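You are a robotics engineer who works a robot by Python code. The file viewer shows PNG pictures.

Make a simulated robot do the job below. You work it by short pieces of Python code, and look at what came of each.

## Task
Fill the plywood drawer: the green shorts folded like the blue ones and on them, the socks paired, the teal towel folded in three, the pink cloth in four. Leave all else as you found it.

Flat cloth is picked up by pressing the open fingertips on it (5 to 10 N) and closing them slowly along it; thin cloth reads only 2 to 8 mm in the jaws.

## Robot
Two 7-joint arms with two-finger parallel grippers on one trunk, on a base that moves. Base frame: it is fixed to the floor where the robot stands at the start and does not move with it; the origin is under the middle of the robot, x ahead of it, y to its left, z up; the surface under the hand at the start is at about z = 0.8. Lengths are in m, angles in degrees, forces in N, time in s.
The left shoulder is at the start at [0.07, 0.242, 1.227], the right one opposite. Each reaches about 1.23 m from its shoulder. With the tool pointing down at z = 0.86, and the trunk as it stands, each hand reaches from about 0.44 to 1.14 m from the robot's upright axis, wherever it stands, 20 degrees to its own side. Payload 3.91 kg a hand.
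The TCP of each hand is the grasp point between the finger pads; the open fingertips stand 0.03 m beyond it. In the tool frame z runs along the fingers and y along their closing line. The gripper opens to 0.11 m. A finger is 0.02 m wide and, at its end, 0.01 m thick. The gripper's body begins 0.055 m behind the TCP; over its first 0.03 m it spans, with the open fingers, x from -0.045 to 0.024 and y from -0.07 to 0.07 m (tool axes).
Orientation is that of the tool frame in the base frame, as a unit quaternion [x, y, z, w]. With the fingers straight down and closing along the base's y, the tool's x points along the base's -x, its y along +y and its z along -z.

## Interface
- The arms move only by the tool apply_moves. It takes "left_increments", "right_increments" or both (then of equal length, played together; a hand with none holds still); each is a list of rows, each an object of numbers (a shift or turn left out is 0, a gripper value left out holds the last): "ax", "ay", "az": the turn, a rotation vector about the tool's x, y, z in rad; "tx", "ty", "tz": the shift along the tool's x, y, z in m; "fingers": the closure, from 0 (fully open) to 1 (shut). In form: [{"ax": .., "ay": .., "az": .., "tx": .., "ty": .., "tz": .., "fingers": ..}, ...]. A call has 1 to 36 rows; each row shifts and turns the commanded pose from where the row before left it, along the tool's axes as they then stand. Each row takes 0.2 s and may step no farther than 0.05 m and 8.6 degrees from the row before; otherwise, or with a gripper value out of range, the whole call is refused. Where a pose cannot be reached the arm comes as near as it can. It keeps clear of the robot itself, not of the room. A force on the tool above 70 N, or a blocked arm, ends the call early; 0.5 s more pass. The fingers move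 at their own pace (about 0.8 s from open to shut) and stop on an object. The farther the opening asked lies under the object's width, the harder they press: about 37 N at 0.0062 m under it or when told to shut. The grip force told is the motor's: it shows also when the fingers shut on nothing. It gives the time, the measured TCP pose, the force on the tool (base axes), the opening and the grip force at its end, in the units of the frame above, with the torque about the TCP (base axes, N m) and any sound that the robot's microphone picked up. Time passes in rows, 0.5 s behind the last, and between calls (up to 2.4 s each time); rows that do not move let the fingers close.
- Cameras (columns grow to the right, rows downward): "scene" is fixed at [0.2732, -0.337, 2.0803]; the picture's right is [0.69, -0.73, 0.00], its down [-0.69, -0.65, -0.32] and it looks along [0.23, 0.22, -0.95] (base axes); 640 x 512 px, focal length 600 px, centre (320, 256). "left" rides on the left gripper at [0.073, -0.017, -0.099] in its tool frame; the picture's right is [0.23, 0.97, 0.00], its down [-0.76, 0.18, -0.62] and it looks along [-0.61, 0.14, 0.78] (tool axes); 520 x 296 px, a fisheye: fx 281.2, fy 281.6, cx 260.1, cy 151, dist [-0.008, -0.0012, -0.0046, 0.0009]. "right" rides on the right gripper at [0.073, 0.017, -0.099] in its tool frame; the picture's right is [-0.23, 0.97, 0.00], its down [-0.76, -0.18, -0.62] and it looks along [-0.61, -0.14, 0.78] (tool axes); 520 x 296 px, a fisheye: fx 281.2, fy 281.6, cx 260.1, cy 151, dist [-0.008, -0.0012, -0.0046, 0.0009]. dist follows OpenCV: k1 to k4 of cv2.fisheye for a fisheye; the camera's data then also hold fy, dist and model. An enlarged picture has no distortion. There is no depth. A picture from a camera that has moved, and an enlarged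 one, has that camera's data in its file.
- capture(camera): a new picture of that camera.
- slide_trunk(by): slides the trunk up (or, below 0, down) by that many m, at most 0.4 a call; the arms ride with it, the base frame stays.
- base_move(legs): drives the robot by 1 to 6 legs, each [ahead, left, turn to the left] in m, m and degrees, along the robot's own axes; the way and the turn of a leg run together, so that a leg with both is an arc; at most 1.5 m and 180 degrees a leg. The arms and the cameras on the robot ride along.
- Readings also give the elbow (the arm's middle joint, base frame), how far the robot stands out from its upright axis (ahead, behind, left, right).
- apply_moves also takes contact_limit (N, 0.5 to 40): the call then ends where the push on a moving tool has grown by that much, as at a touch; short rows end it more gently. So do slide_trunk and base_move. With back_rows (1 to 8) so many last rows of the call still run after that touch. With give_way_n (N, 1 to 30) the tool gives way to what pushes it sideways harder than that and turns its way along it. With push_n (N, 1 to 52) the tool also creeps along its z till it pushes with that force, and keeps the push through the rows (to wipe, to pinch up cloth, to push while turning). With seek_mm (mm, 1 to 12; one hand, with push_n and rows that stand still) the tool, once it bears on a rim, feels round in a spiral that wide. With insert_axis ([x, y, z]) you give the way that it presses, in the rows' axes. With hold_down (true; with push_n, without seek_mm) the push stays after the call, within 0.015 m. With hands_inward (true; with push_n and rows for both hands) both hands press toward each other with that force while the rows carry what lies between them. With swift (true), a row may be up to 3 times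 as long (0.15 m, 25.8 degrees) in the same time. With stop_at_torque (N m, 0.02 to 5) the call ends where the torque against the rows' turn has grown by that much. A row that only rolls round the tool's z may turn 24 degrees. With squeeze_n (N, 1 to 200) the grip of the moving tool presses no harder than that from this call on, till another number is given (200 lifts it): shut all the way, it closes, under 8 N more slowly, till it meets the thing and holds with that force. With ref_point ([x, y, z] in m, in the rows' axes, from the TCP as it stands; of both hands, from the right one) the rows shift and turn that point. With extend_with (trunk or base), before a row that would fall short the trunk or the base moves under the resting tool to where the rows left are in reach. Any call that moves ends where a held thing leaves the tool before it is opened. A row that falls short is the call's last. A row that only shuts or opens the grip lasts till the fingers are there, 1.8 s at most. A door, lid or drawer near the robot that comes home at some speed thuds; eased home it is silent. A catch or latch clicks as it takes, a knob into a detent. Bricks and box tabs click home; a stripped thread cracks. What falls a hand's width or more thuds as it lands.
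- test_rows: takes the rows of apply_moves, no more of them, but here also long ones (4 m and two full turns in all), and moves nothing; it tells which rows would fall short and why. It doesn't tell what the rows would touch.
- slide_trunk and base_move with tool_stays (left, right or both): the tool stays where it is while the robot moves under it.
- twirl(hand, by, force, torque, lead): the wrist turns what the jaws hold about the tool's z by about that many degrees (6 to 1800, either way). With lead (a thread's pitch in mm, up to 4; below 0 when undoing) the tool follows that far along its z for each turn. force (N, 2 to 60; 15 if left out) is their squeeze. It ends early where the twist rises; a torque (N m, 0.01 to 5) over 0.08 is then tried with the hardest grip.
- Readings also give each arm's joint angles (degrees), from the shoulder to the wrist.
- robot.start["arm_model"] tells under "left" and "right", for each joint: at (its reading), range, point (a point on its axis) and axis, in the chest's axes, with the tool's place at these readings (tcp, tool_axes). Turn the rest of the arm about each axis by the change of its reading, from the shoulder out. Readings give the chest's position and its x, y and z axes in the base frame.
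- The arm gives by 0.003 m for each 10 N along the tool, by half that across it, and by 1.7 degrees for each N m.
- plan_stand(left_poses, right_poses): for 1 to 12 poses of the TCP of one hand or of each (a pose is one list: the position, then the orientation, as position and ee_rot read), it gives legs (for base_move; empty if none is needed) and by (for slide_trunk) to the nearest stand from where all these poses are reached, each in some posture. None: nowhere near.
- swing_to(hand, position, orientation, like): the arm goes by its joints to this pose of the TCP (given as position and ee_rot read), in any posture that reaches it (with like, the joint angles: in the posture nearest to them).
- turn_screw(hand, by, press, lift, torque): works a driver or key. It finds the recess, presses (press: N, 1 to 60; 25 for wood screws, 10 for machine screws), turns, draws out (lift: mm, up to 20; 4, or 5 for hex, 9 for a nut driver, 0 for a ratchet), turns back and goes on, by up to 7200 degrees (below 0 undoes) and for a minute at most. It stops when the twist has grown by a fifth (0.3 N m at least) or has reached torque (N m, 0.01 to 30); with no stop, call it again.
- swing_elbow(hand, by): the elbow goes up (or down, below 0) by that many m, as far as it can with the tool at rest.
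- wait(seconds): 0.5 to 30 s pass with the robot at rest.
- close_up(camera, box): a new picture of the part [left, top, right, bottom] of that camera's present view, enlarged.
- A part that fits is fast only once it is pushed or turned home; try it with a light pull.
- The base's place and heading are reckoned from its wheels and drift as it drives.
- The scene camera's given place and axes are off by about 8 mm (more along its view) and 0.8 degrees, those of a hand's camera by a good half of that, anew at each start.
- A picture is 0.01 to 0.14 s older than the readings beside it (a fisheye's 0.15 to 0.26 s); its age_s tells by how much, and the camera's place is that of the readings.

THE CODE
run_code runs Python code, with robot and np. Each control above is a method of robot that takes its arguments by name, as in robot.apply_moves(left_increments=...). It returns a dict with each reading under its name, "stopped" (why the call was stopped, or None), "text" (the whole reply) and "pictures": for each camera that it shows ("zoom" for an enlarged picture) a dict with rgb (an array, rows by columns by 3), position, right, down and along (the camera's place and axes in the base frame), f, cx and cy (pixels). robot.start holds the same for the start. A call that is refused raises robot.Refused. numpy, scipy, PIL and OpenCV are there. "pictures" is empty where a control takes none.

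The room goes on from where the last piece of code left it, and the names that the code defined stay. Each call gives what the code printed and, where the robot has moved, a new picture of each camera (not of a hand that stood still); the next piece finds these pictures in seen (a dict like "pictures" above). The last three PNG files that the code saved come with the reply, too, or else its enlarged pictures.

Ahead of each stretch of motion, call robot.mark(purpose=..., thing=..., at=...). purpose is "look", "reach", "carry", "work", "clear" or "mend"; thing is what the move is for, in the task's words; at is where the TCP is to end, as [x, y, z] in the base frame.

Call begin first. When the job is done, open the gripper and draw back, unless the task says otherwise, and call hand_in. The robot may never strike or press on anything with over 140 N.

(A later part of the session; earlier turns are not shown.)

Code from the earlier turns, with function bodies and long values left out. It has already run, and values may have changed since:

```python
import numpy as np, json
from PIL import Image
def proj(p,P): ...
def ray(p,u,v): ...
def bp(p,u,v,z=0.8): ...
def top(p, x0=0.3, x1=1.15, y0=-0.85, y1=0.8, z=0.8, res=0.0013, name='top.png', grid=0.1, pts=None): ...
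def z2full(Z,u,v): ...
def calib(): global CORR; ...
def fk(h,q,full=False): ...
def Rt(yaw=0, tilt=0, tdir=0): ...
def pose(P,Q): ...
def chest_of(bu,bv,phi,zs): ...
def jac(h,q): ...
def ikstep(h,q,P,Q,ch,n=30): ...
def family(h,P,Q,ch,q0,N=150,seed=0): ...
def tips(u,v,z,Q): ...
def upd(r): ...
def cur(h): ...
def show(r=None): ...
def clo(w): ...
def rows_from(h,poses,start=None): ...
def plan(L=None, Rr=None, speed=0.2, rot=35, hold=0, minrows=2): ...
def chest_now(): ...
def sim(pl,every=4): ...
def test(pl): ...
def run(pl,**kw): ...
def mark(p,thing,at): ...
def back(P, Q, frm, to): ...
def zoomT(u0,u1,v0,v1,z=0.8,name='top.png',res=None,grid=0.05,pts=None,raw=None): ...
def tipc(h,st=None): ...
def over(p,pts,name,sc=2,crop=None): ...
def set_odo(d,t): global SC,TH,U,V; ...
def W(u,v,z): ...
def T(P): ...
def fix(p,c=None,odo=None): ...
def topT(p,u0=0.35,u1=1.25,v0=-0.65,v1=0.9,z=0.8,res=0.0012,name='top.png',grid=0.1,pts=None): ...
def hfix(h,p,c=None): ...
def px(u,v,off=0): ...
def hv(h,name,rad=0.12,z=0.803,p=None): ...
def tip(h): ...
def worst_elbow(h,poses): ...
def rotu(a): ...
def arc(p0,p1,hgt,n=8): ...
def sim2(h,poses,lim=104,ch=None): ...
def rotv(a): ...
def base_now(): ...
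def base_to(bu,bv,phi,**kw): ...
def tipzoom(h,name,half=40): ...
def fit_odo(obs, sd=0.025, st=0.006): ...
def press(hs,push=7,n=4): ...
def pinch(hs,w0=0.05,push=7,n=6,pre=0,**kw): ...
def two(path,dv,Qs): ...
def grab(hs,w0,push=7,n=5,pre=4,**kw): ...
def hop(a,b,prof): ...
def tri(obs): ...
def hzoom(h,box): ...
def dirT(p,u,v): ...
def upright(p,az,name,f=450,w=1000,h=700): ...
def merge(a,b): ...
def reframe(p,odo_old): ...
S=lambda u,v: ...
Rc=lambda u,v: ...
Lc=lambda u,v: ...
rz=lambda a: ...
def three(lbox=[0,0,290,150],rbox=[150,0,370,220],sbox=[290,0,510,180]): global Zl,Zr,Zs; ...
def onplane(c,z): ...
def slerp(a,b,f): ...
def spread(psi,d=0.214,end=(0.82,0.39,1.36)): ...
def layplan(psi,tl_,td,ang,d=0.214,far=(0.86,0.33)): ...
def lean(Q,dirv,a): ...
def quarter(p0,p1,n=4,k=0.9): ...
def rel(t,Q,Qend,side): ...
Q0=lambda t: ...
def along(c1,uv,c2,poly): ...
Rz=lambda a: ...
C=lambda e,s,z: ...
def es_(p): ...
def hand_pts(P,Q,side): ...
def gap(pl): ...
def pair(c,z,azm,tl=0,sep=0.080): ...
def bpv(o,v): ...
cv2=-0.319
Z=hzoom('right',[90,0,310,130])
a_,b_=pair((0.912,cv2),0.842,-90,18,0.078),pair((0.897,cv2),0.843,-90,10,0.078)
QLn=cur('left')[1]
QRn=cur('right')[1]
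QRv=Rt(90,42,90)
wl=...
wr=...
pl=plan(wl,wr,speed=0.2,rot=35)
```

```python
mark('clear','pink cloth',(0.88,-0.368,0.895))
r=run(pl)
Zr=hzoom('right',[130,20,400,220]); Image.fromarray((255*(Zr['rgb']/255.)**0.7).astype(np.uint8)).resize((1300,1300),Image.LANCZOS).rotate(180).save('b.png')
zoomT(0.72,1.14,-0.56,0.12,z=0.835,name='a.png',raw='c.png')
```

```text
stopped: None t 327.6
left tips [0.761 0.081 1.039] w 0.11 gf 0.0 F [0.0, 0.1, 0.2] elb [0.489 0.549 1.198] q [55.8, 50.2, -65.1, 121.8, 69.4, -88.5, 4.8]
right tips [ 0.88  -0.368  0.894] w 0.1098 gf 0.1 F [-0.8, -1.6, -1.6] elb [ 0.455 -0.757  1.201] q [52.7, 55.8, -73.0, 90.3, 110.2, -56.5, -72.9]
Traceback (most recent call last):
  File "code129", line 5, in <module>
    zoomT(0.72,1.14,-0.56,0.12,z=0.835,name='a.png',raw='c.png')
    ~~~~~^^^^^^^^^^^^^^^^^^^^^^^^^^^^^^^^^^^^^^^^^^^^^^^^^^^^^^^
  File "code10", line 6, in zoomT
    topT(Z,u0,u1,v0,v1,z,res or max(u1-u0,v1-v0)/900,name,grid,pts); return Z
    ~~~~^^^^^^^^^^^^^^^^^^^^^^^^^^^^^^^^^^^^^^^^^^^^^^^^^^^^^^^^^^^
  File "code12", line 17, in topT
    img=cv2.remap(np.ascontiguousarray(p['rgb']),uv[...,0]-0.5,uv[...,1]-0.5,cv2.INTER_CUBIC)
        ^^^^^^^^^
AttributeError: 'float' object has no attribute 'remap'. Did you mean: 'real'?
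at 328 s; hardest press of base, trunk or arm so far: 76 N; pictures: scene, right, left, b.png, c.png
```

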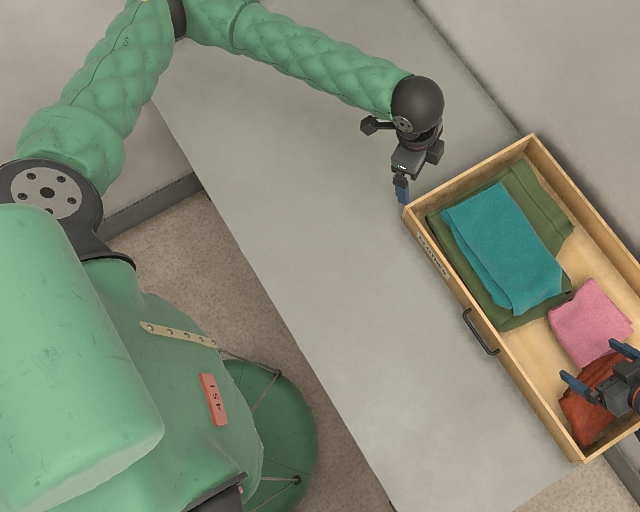

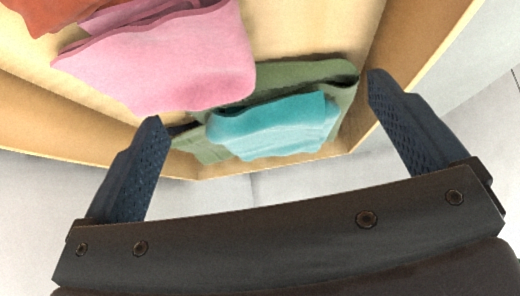

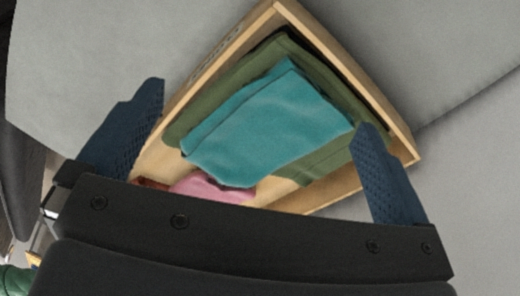

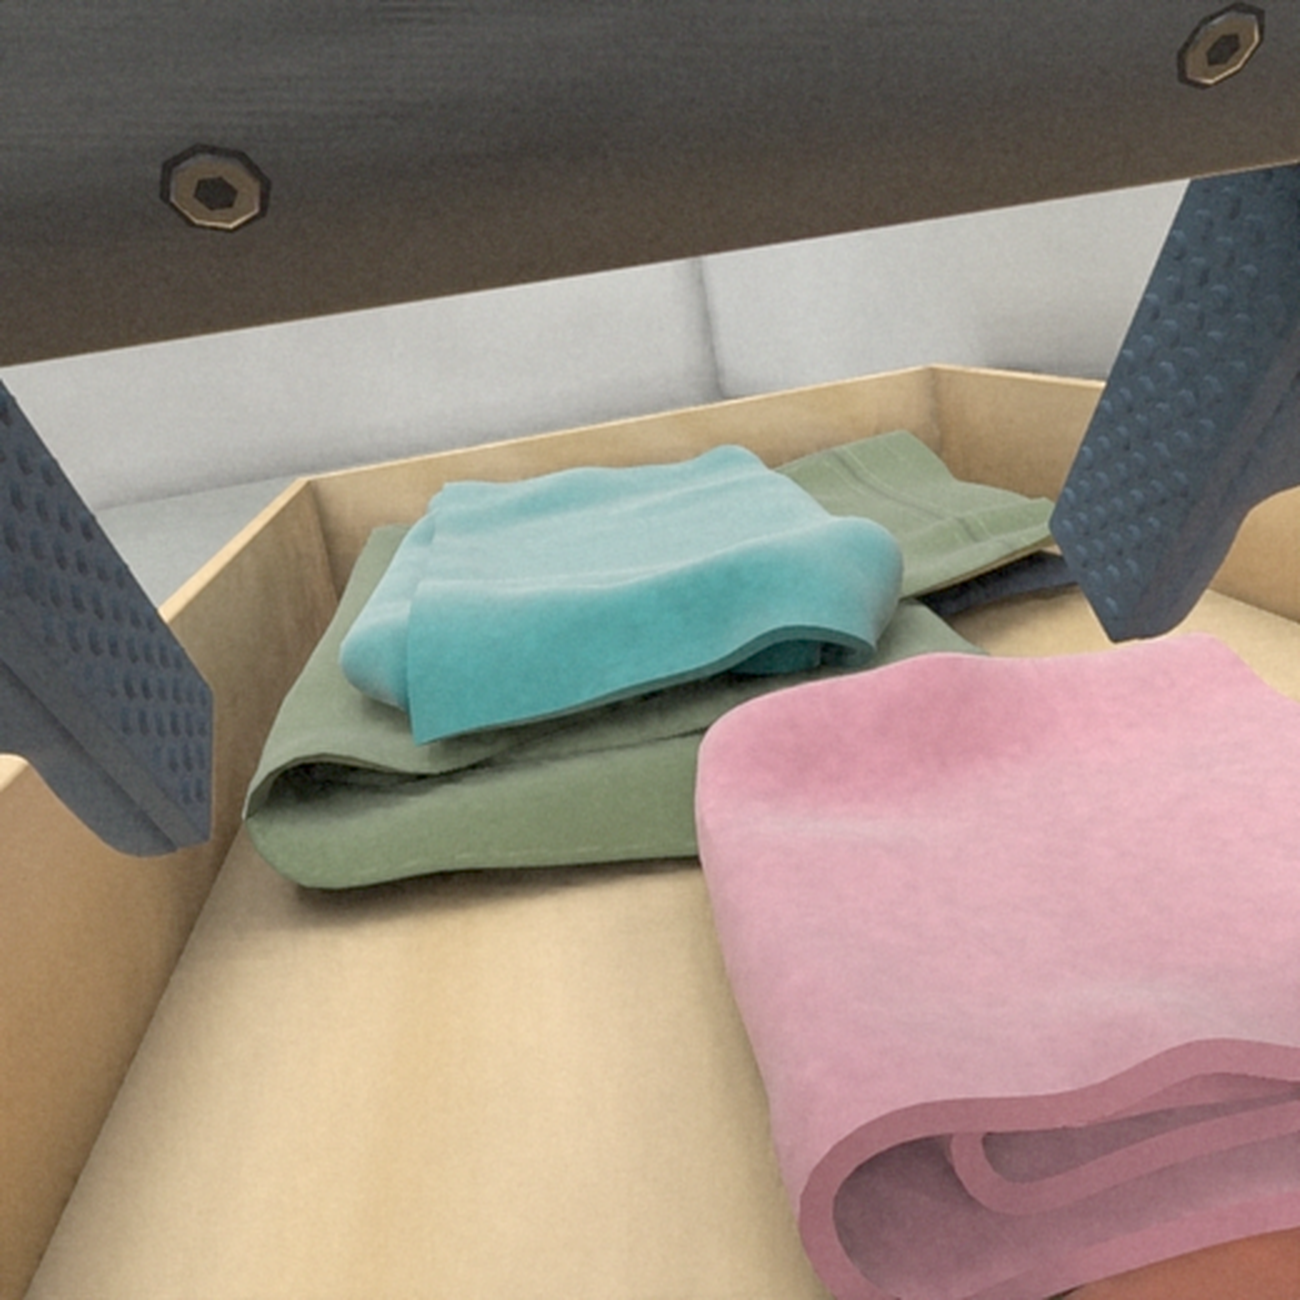

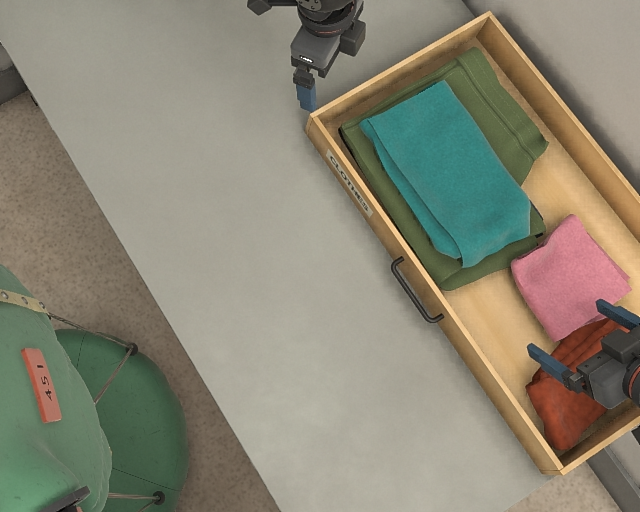

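```python
import cv2
Zr=hzoom('right',[200,75,345,165]); Image.fromarray((255*(Zr['rgb']/255.)**0.6).astype(np.uint8)).resize((1400,1400),Image.LANCZOS).rotate(180).crop((0,300,1400,1100)).save('b.png')
zoomT(0.72,1.14,-0.56,0.12,z=0.835,name='a.png')
Zl=hzoom('left',[150,20,390,210]); Image.fromarray((255*(Zl['rgb']/255.)**0.7).astype(np.uint8)).resize((1200,1200),Image.LANCZOS).rotate(180).save('c.png')
```

```text
at 328 s; hardest press of base, trunk or arm so far: 76 N; pictures: b.png, a.png, c.png
```

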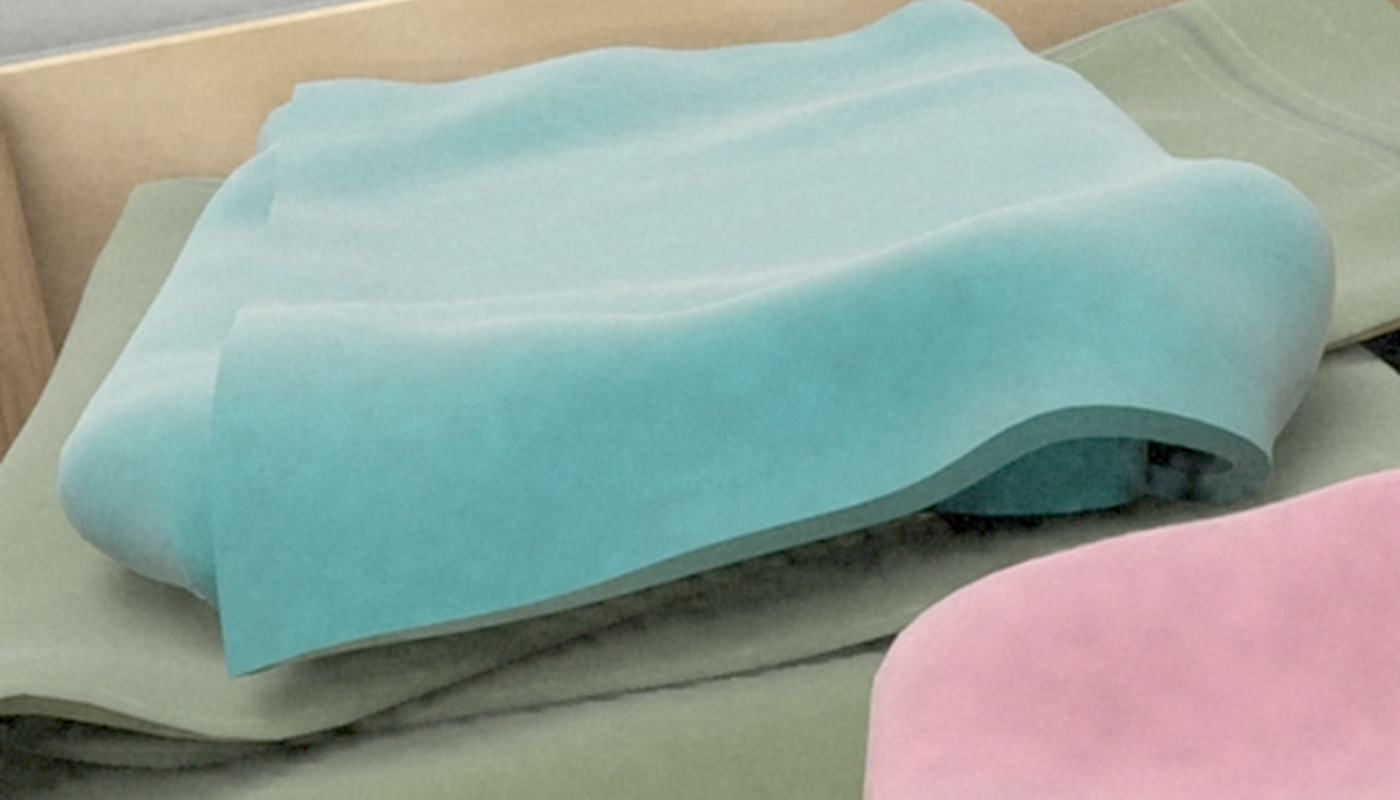

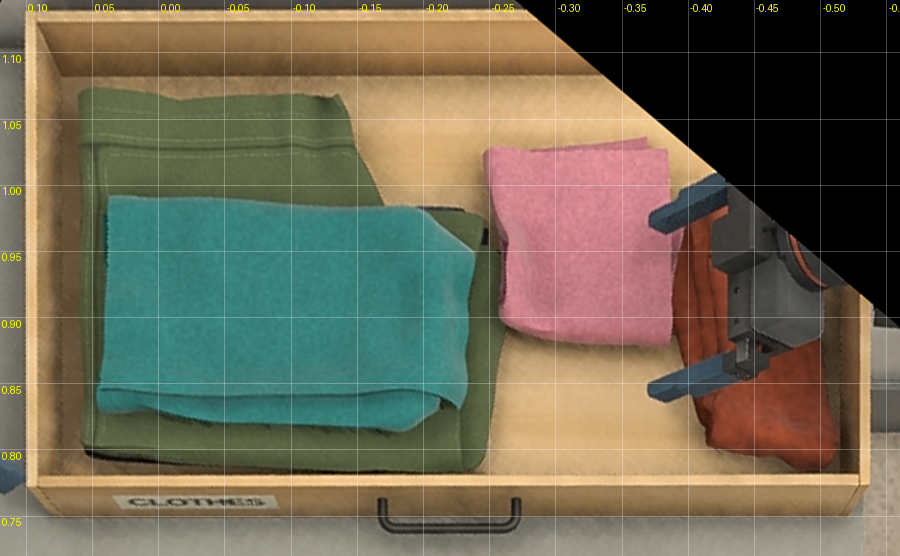

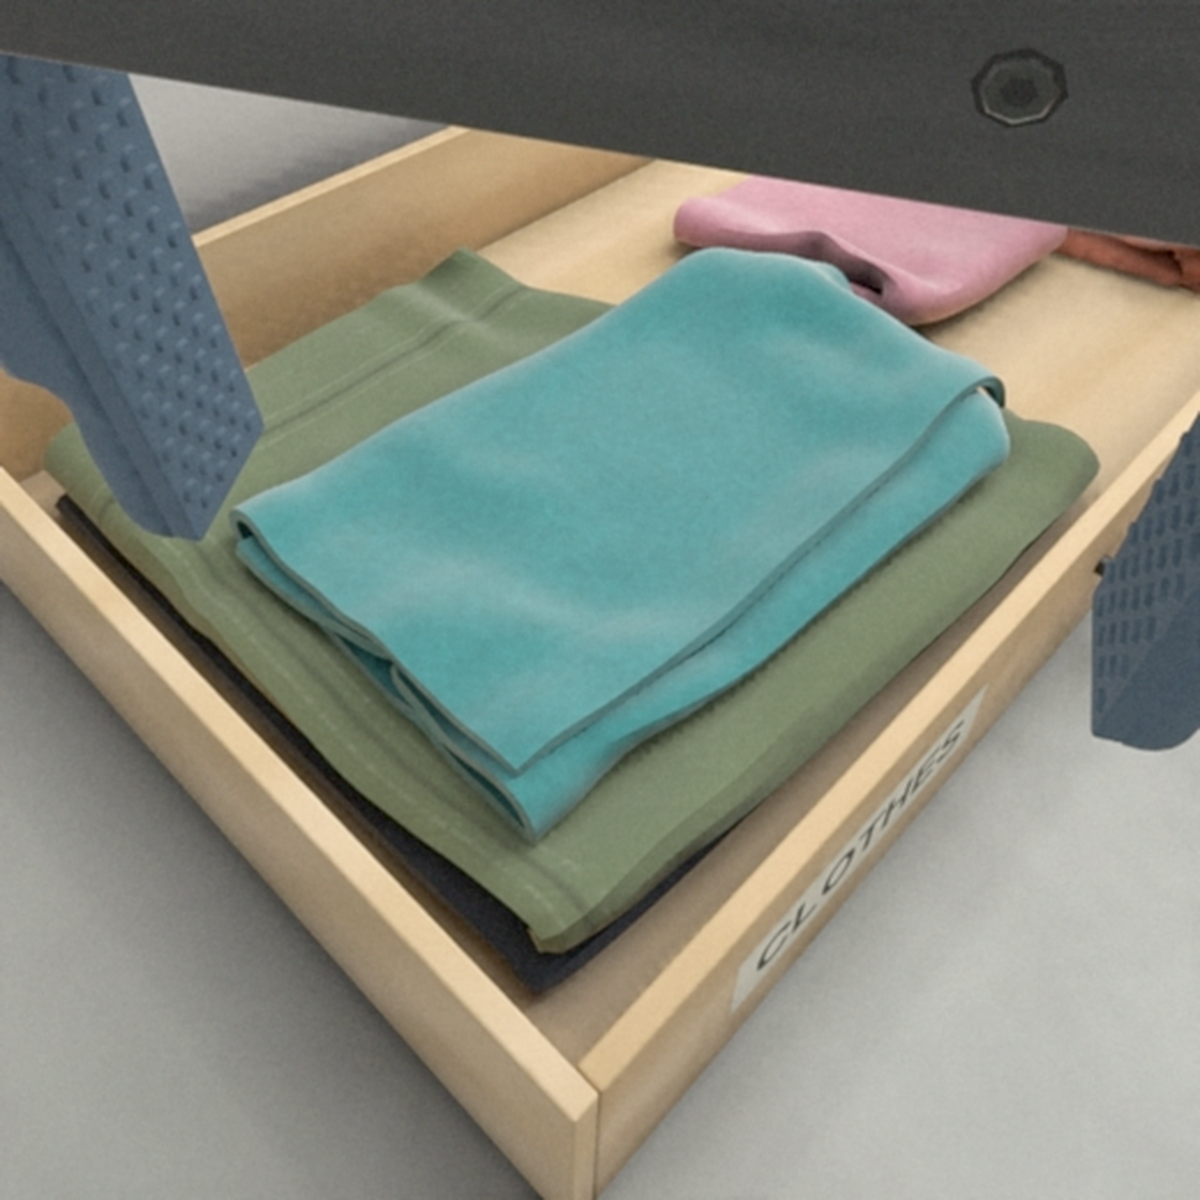

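```python
p0=fix(robot.start['pictures']['scene'])
topT(p0,0.38,1.16,-0.58,0.80,z=0.802,res=1.38/1300,name='a.png',grid=0.1,pts=None)
Zs=fix(robot.close_up(camera='scene',box=[490,240,590,330])['pictures']['zoom']); Image.fromarray((255*(Zs['rgb']/255.)**0.75).astype(np.uint8)).resize((1280,1024),Image.LANCZOS).save('b.png')
print(Zr['rgb'].shape)
```

```text
(520, 520, 3)
at 328 s; hardest press of base, trunk or arm so far: 76 N; pictures: a.png, b.png
```

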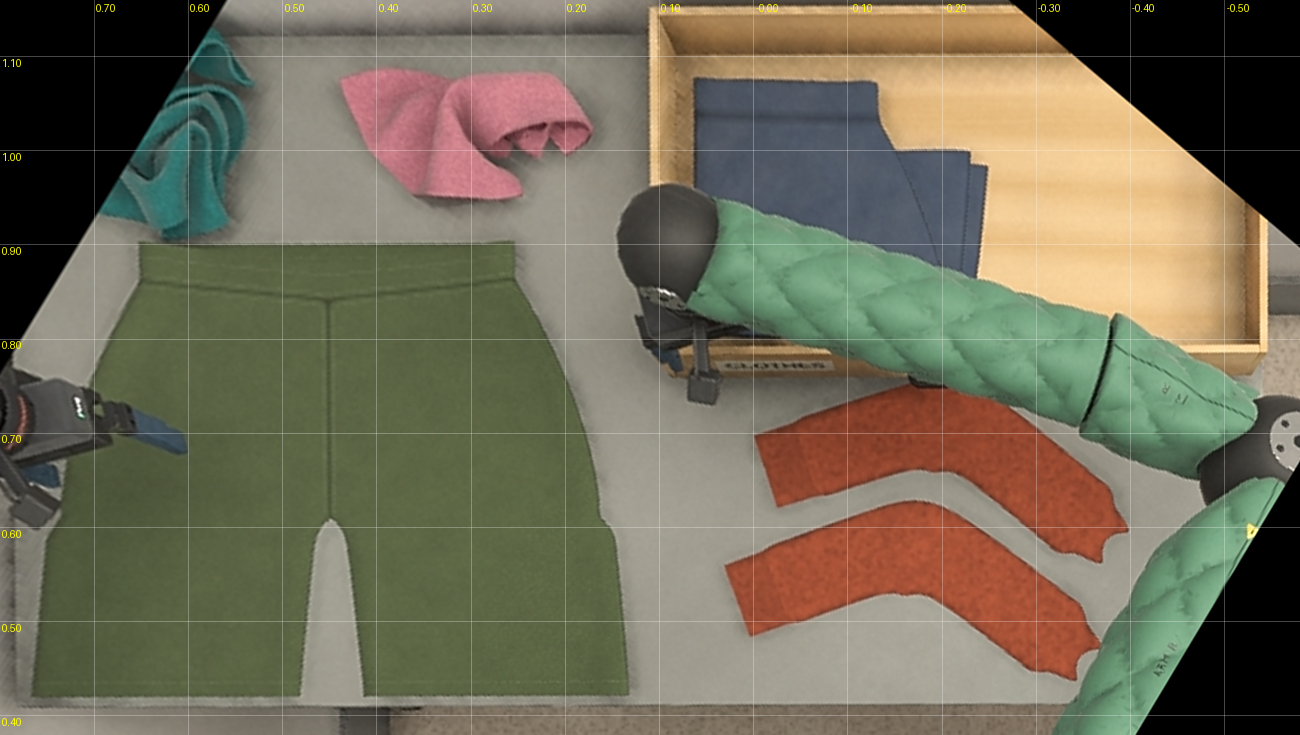

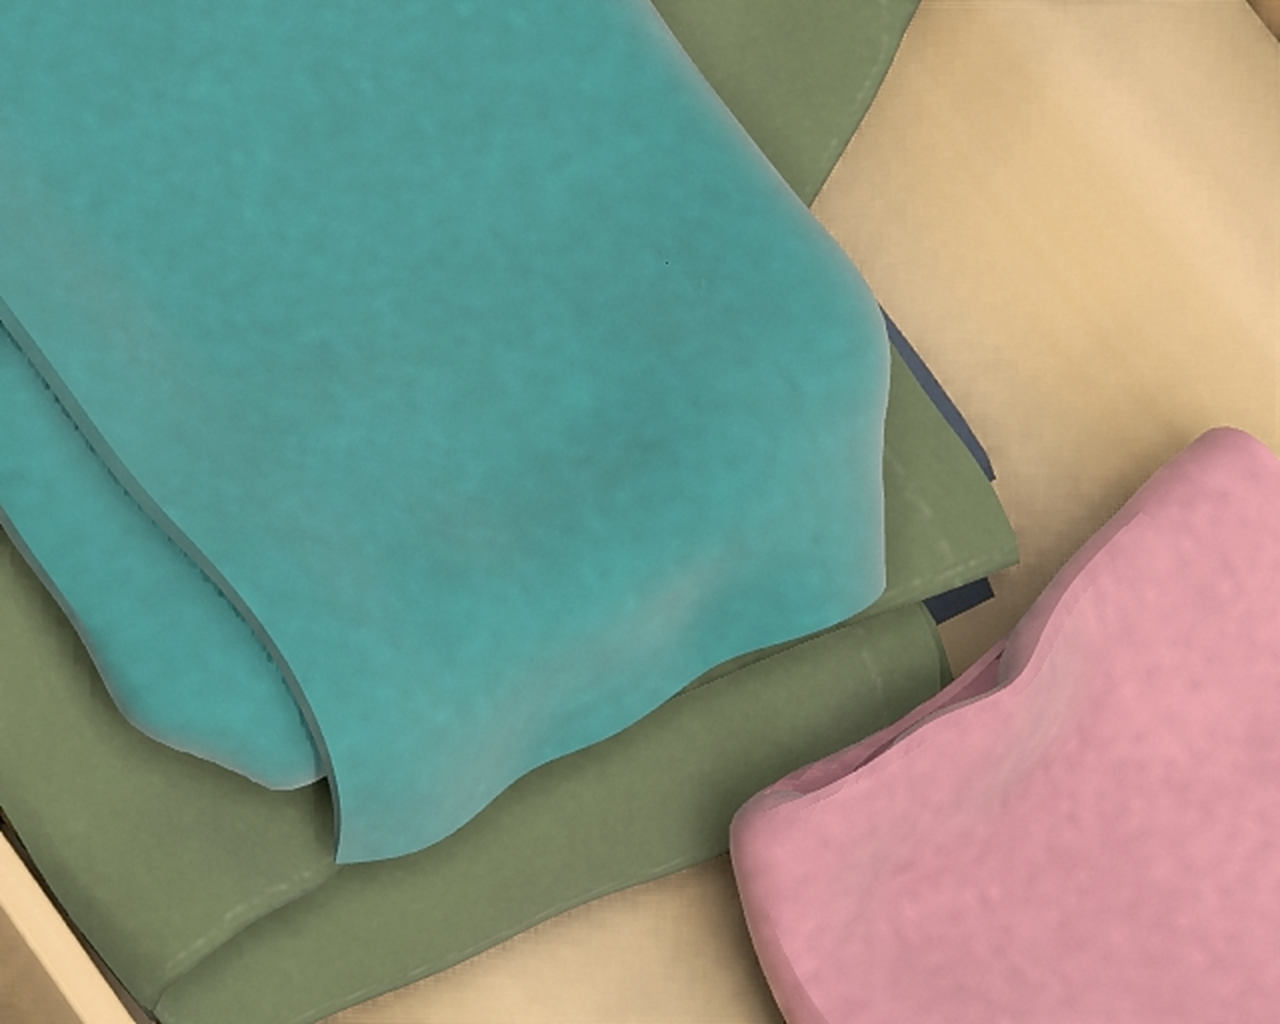

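```python
QRf=Rt(80,20,80)
pl=plan(None,[((0.872,-0.39,0.96),slerp(QRv,QRf,0.4),0.11),((0.80,-0.46,1.07),QRf,0.11)],speed=0.18)
el,qs,es=sim2('right',pl['right']); print(el.round(2),es.max())
safe=all((e[2]>=1.18) for e in el)
if safe and test(pl):
    mark('clear','plywood drawer',(0.80,-0.46,1.07))
    r=run(pl)
    zoomT(0.72,1.14,-0.56,0.12,z=0.83,name='a.png')
    Zs=fix(robot.close_up(camera='scene',box=[390,120,640,480])['pictures']['zoom']); Image.fromarray(Zs['rgb']).resize((1280,1024),Image.LANCZOS).save('b.png')
    Zr=hzoom('right',[120,0,420,220]); Image.fromarray(Zr['rgb']).resize((1040,1040),Image.LANCZOS).rotate(180).save('c.png')
```

```text
[[ 0.46 -0.76  1.21]
 [ 0.46 -0.77  1.23]
 [ 0.45 -0.78  1.25]
 [ 0.44 -0.79  1.27]
 [ 0.43 -0.8   1.28]
 [ 0.41 -0.81  1.3 ]
 [ 0.4  -0.82  1.31]
 [ 0.39 -0.83  1.32]] 2.2391528984391805e-05
8 rows: every row is in reach
stopped: None t 329.6
left tips [0.76  0.081 1.039] w 0.11 gf 0.1 F [-0.2, -0.5, -0.1] elb [0.49  0.549 1.198] q [55.8, 50.1, -65.2, 121.6, 69.4, -88.5, 4.6]
right tips [ 0.799 -0.461  1.071] w 0.1098 gf 0.1 F [-0.2, -1.6, -1.3] elb [ 0.376 -0.832  1.324] q [67.2, 71.6, -75.5, 112.8, 93.3, -70.4, -41.6]
at 330 s; hardest press of base, trunk or arm so far: 76 N; pictures: scene, right, a.png, b.png, c.png
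```

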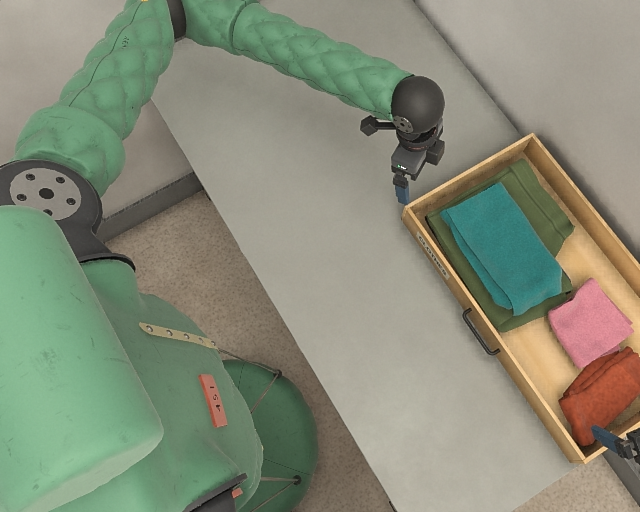

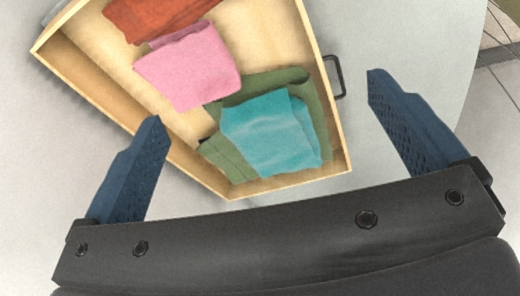

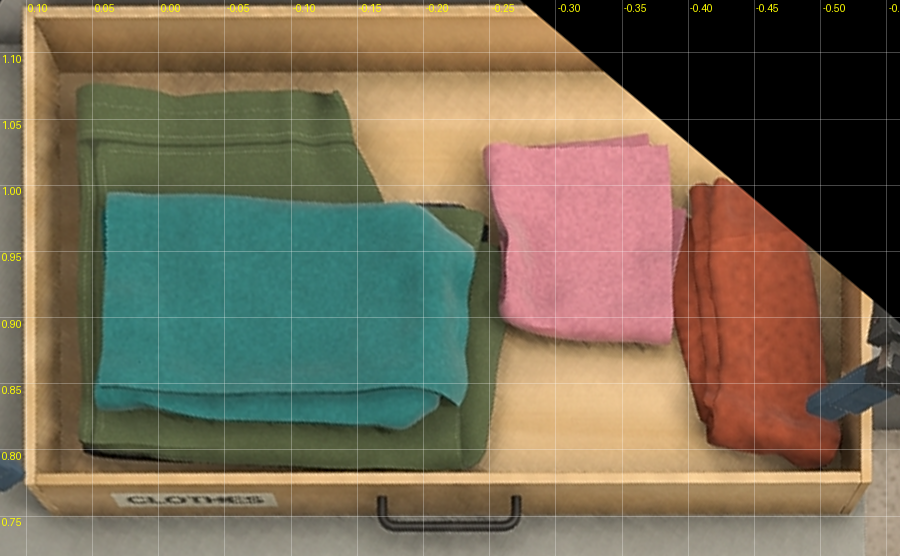

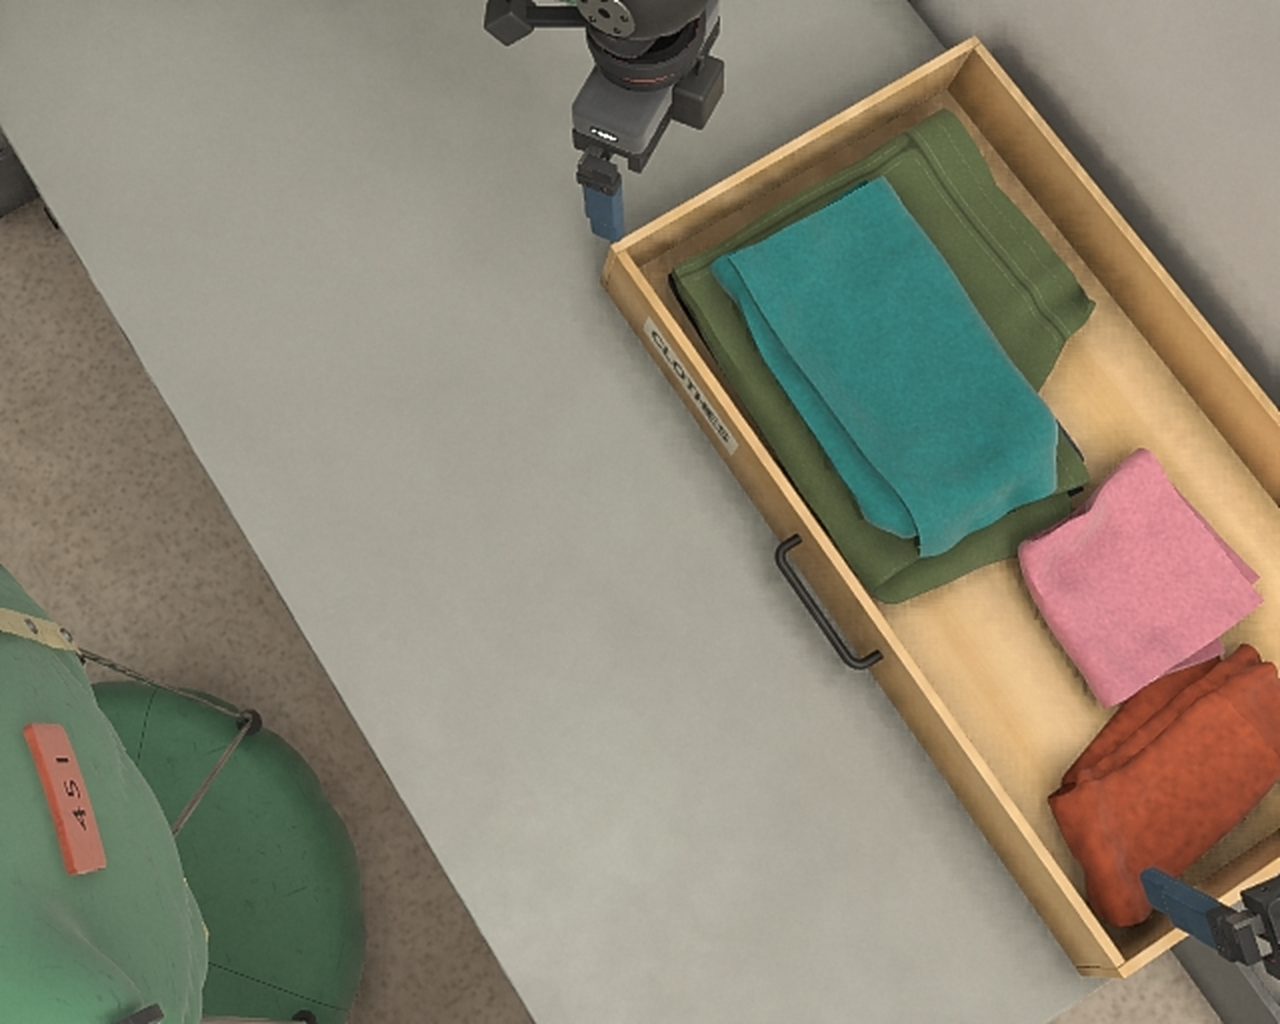

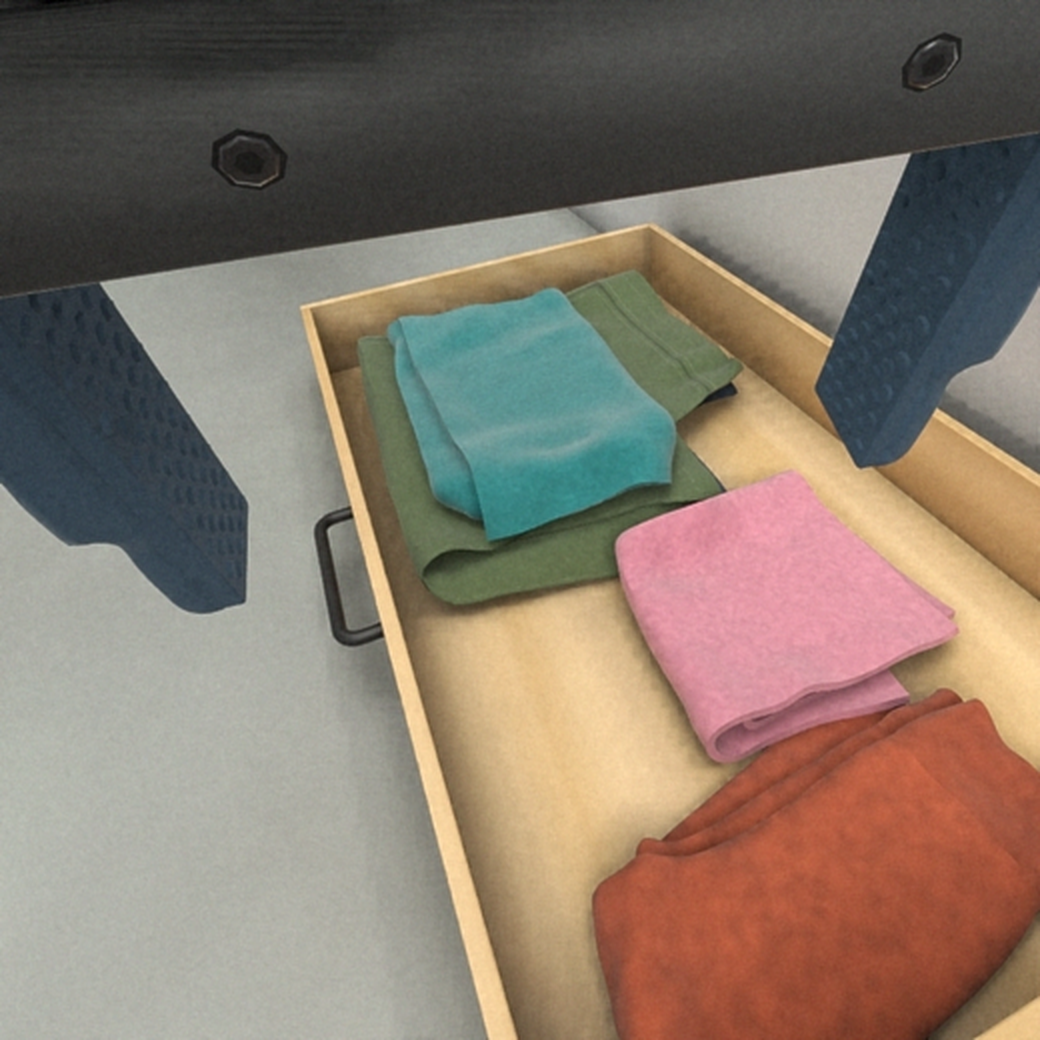

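Request:
hand_in()

```text
Handed in.
```

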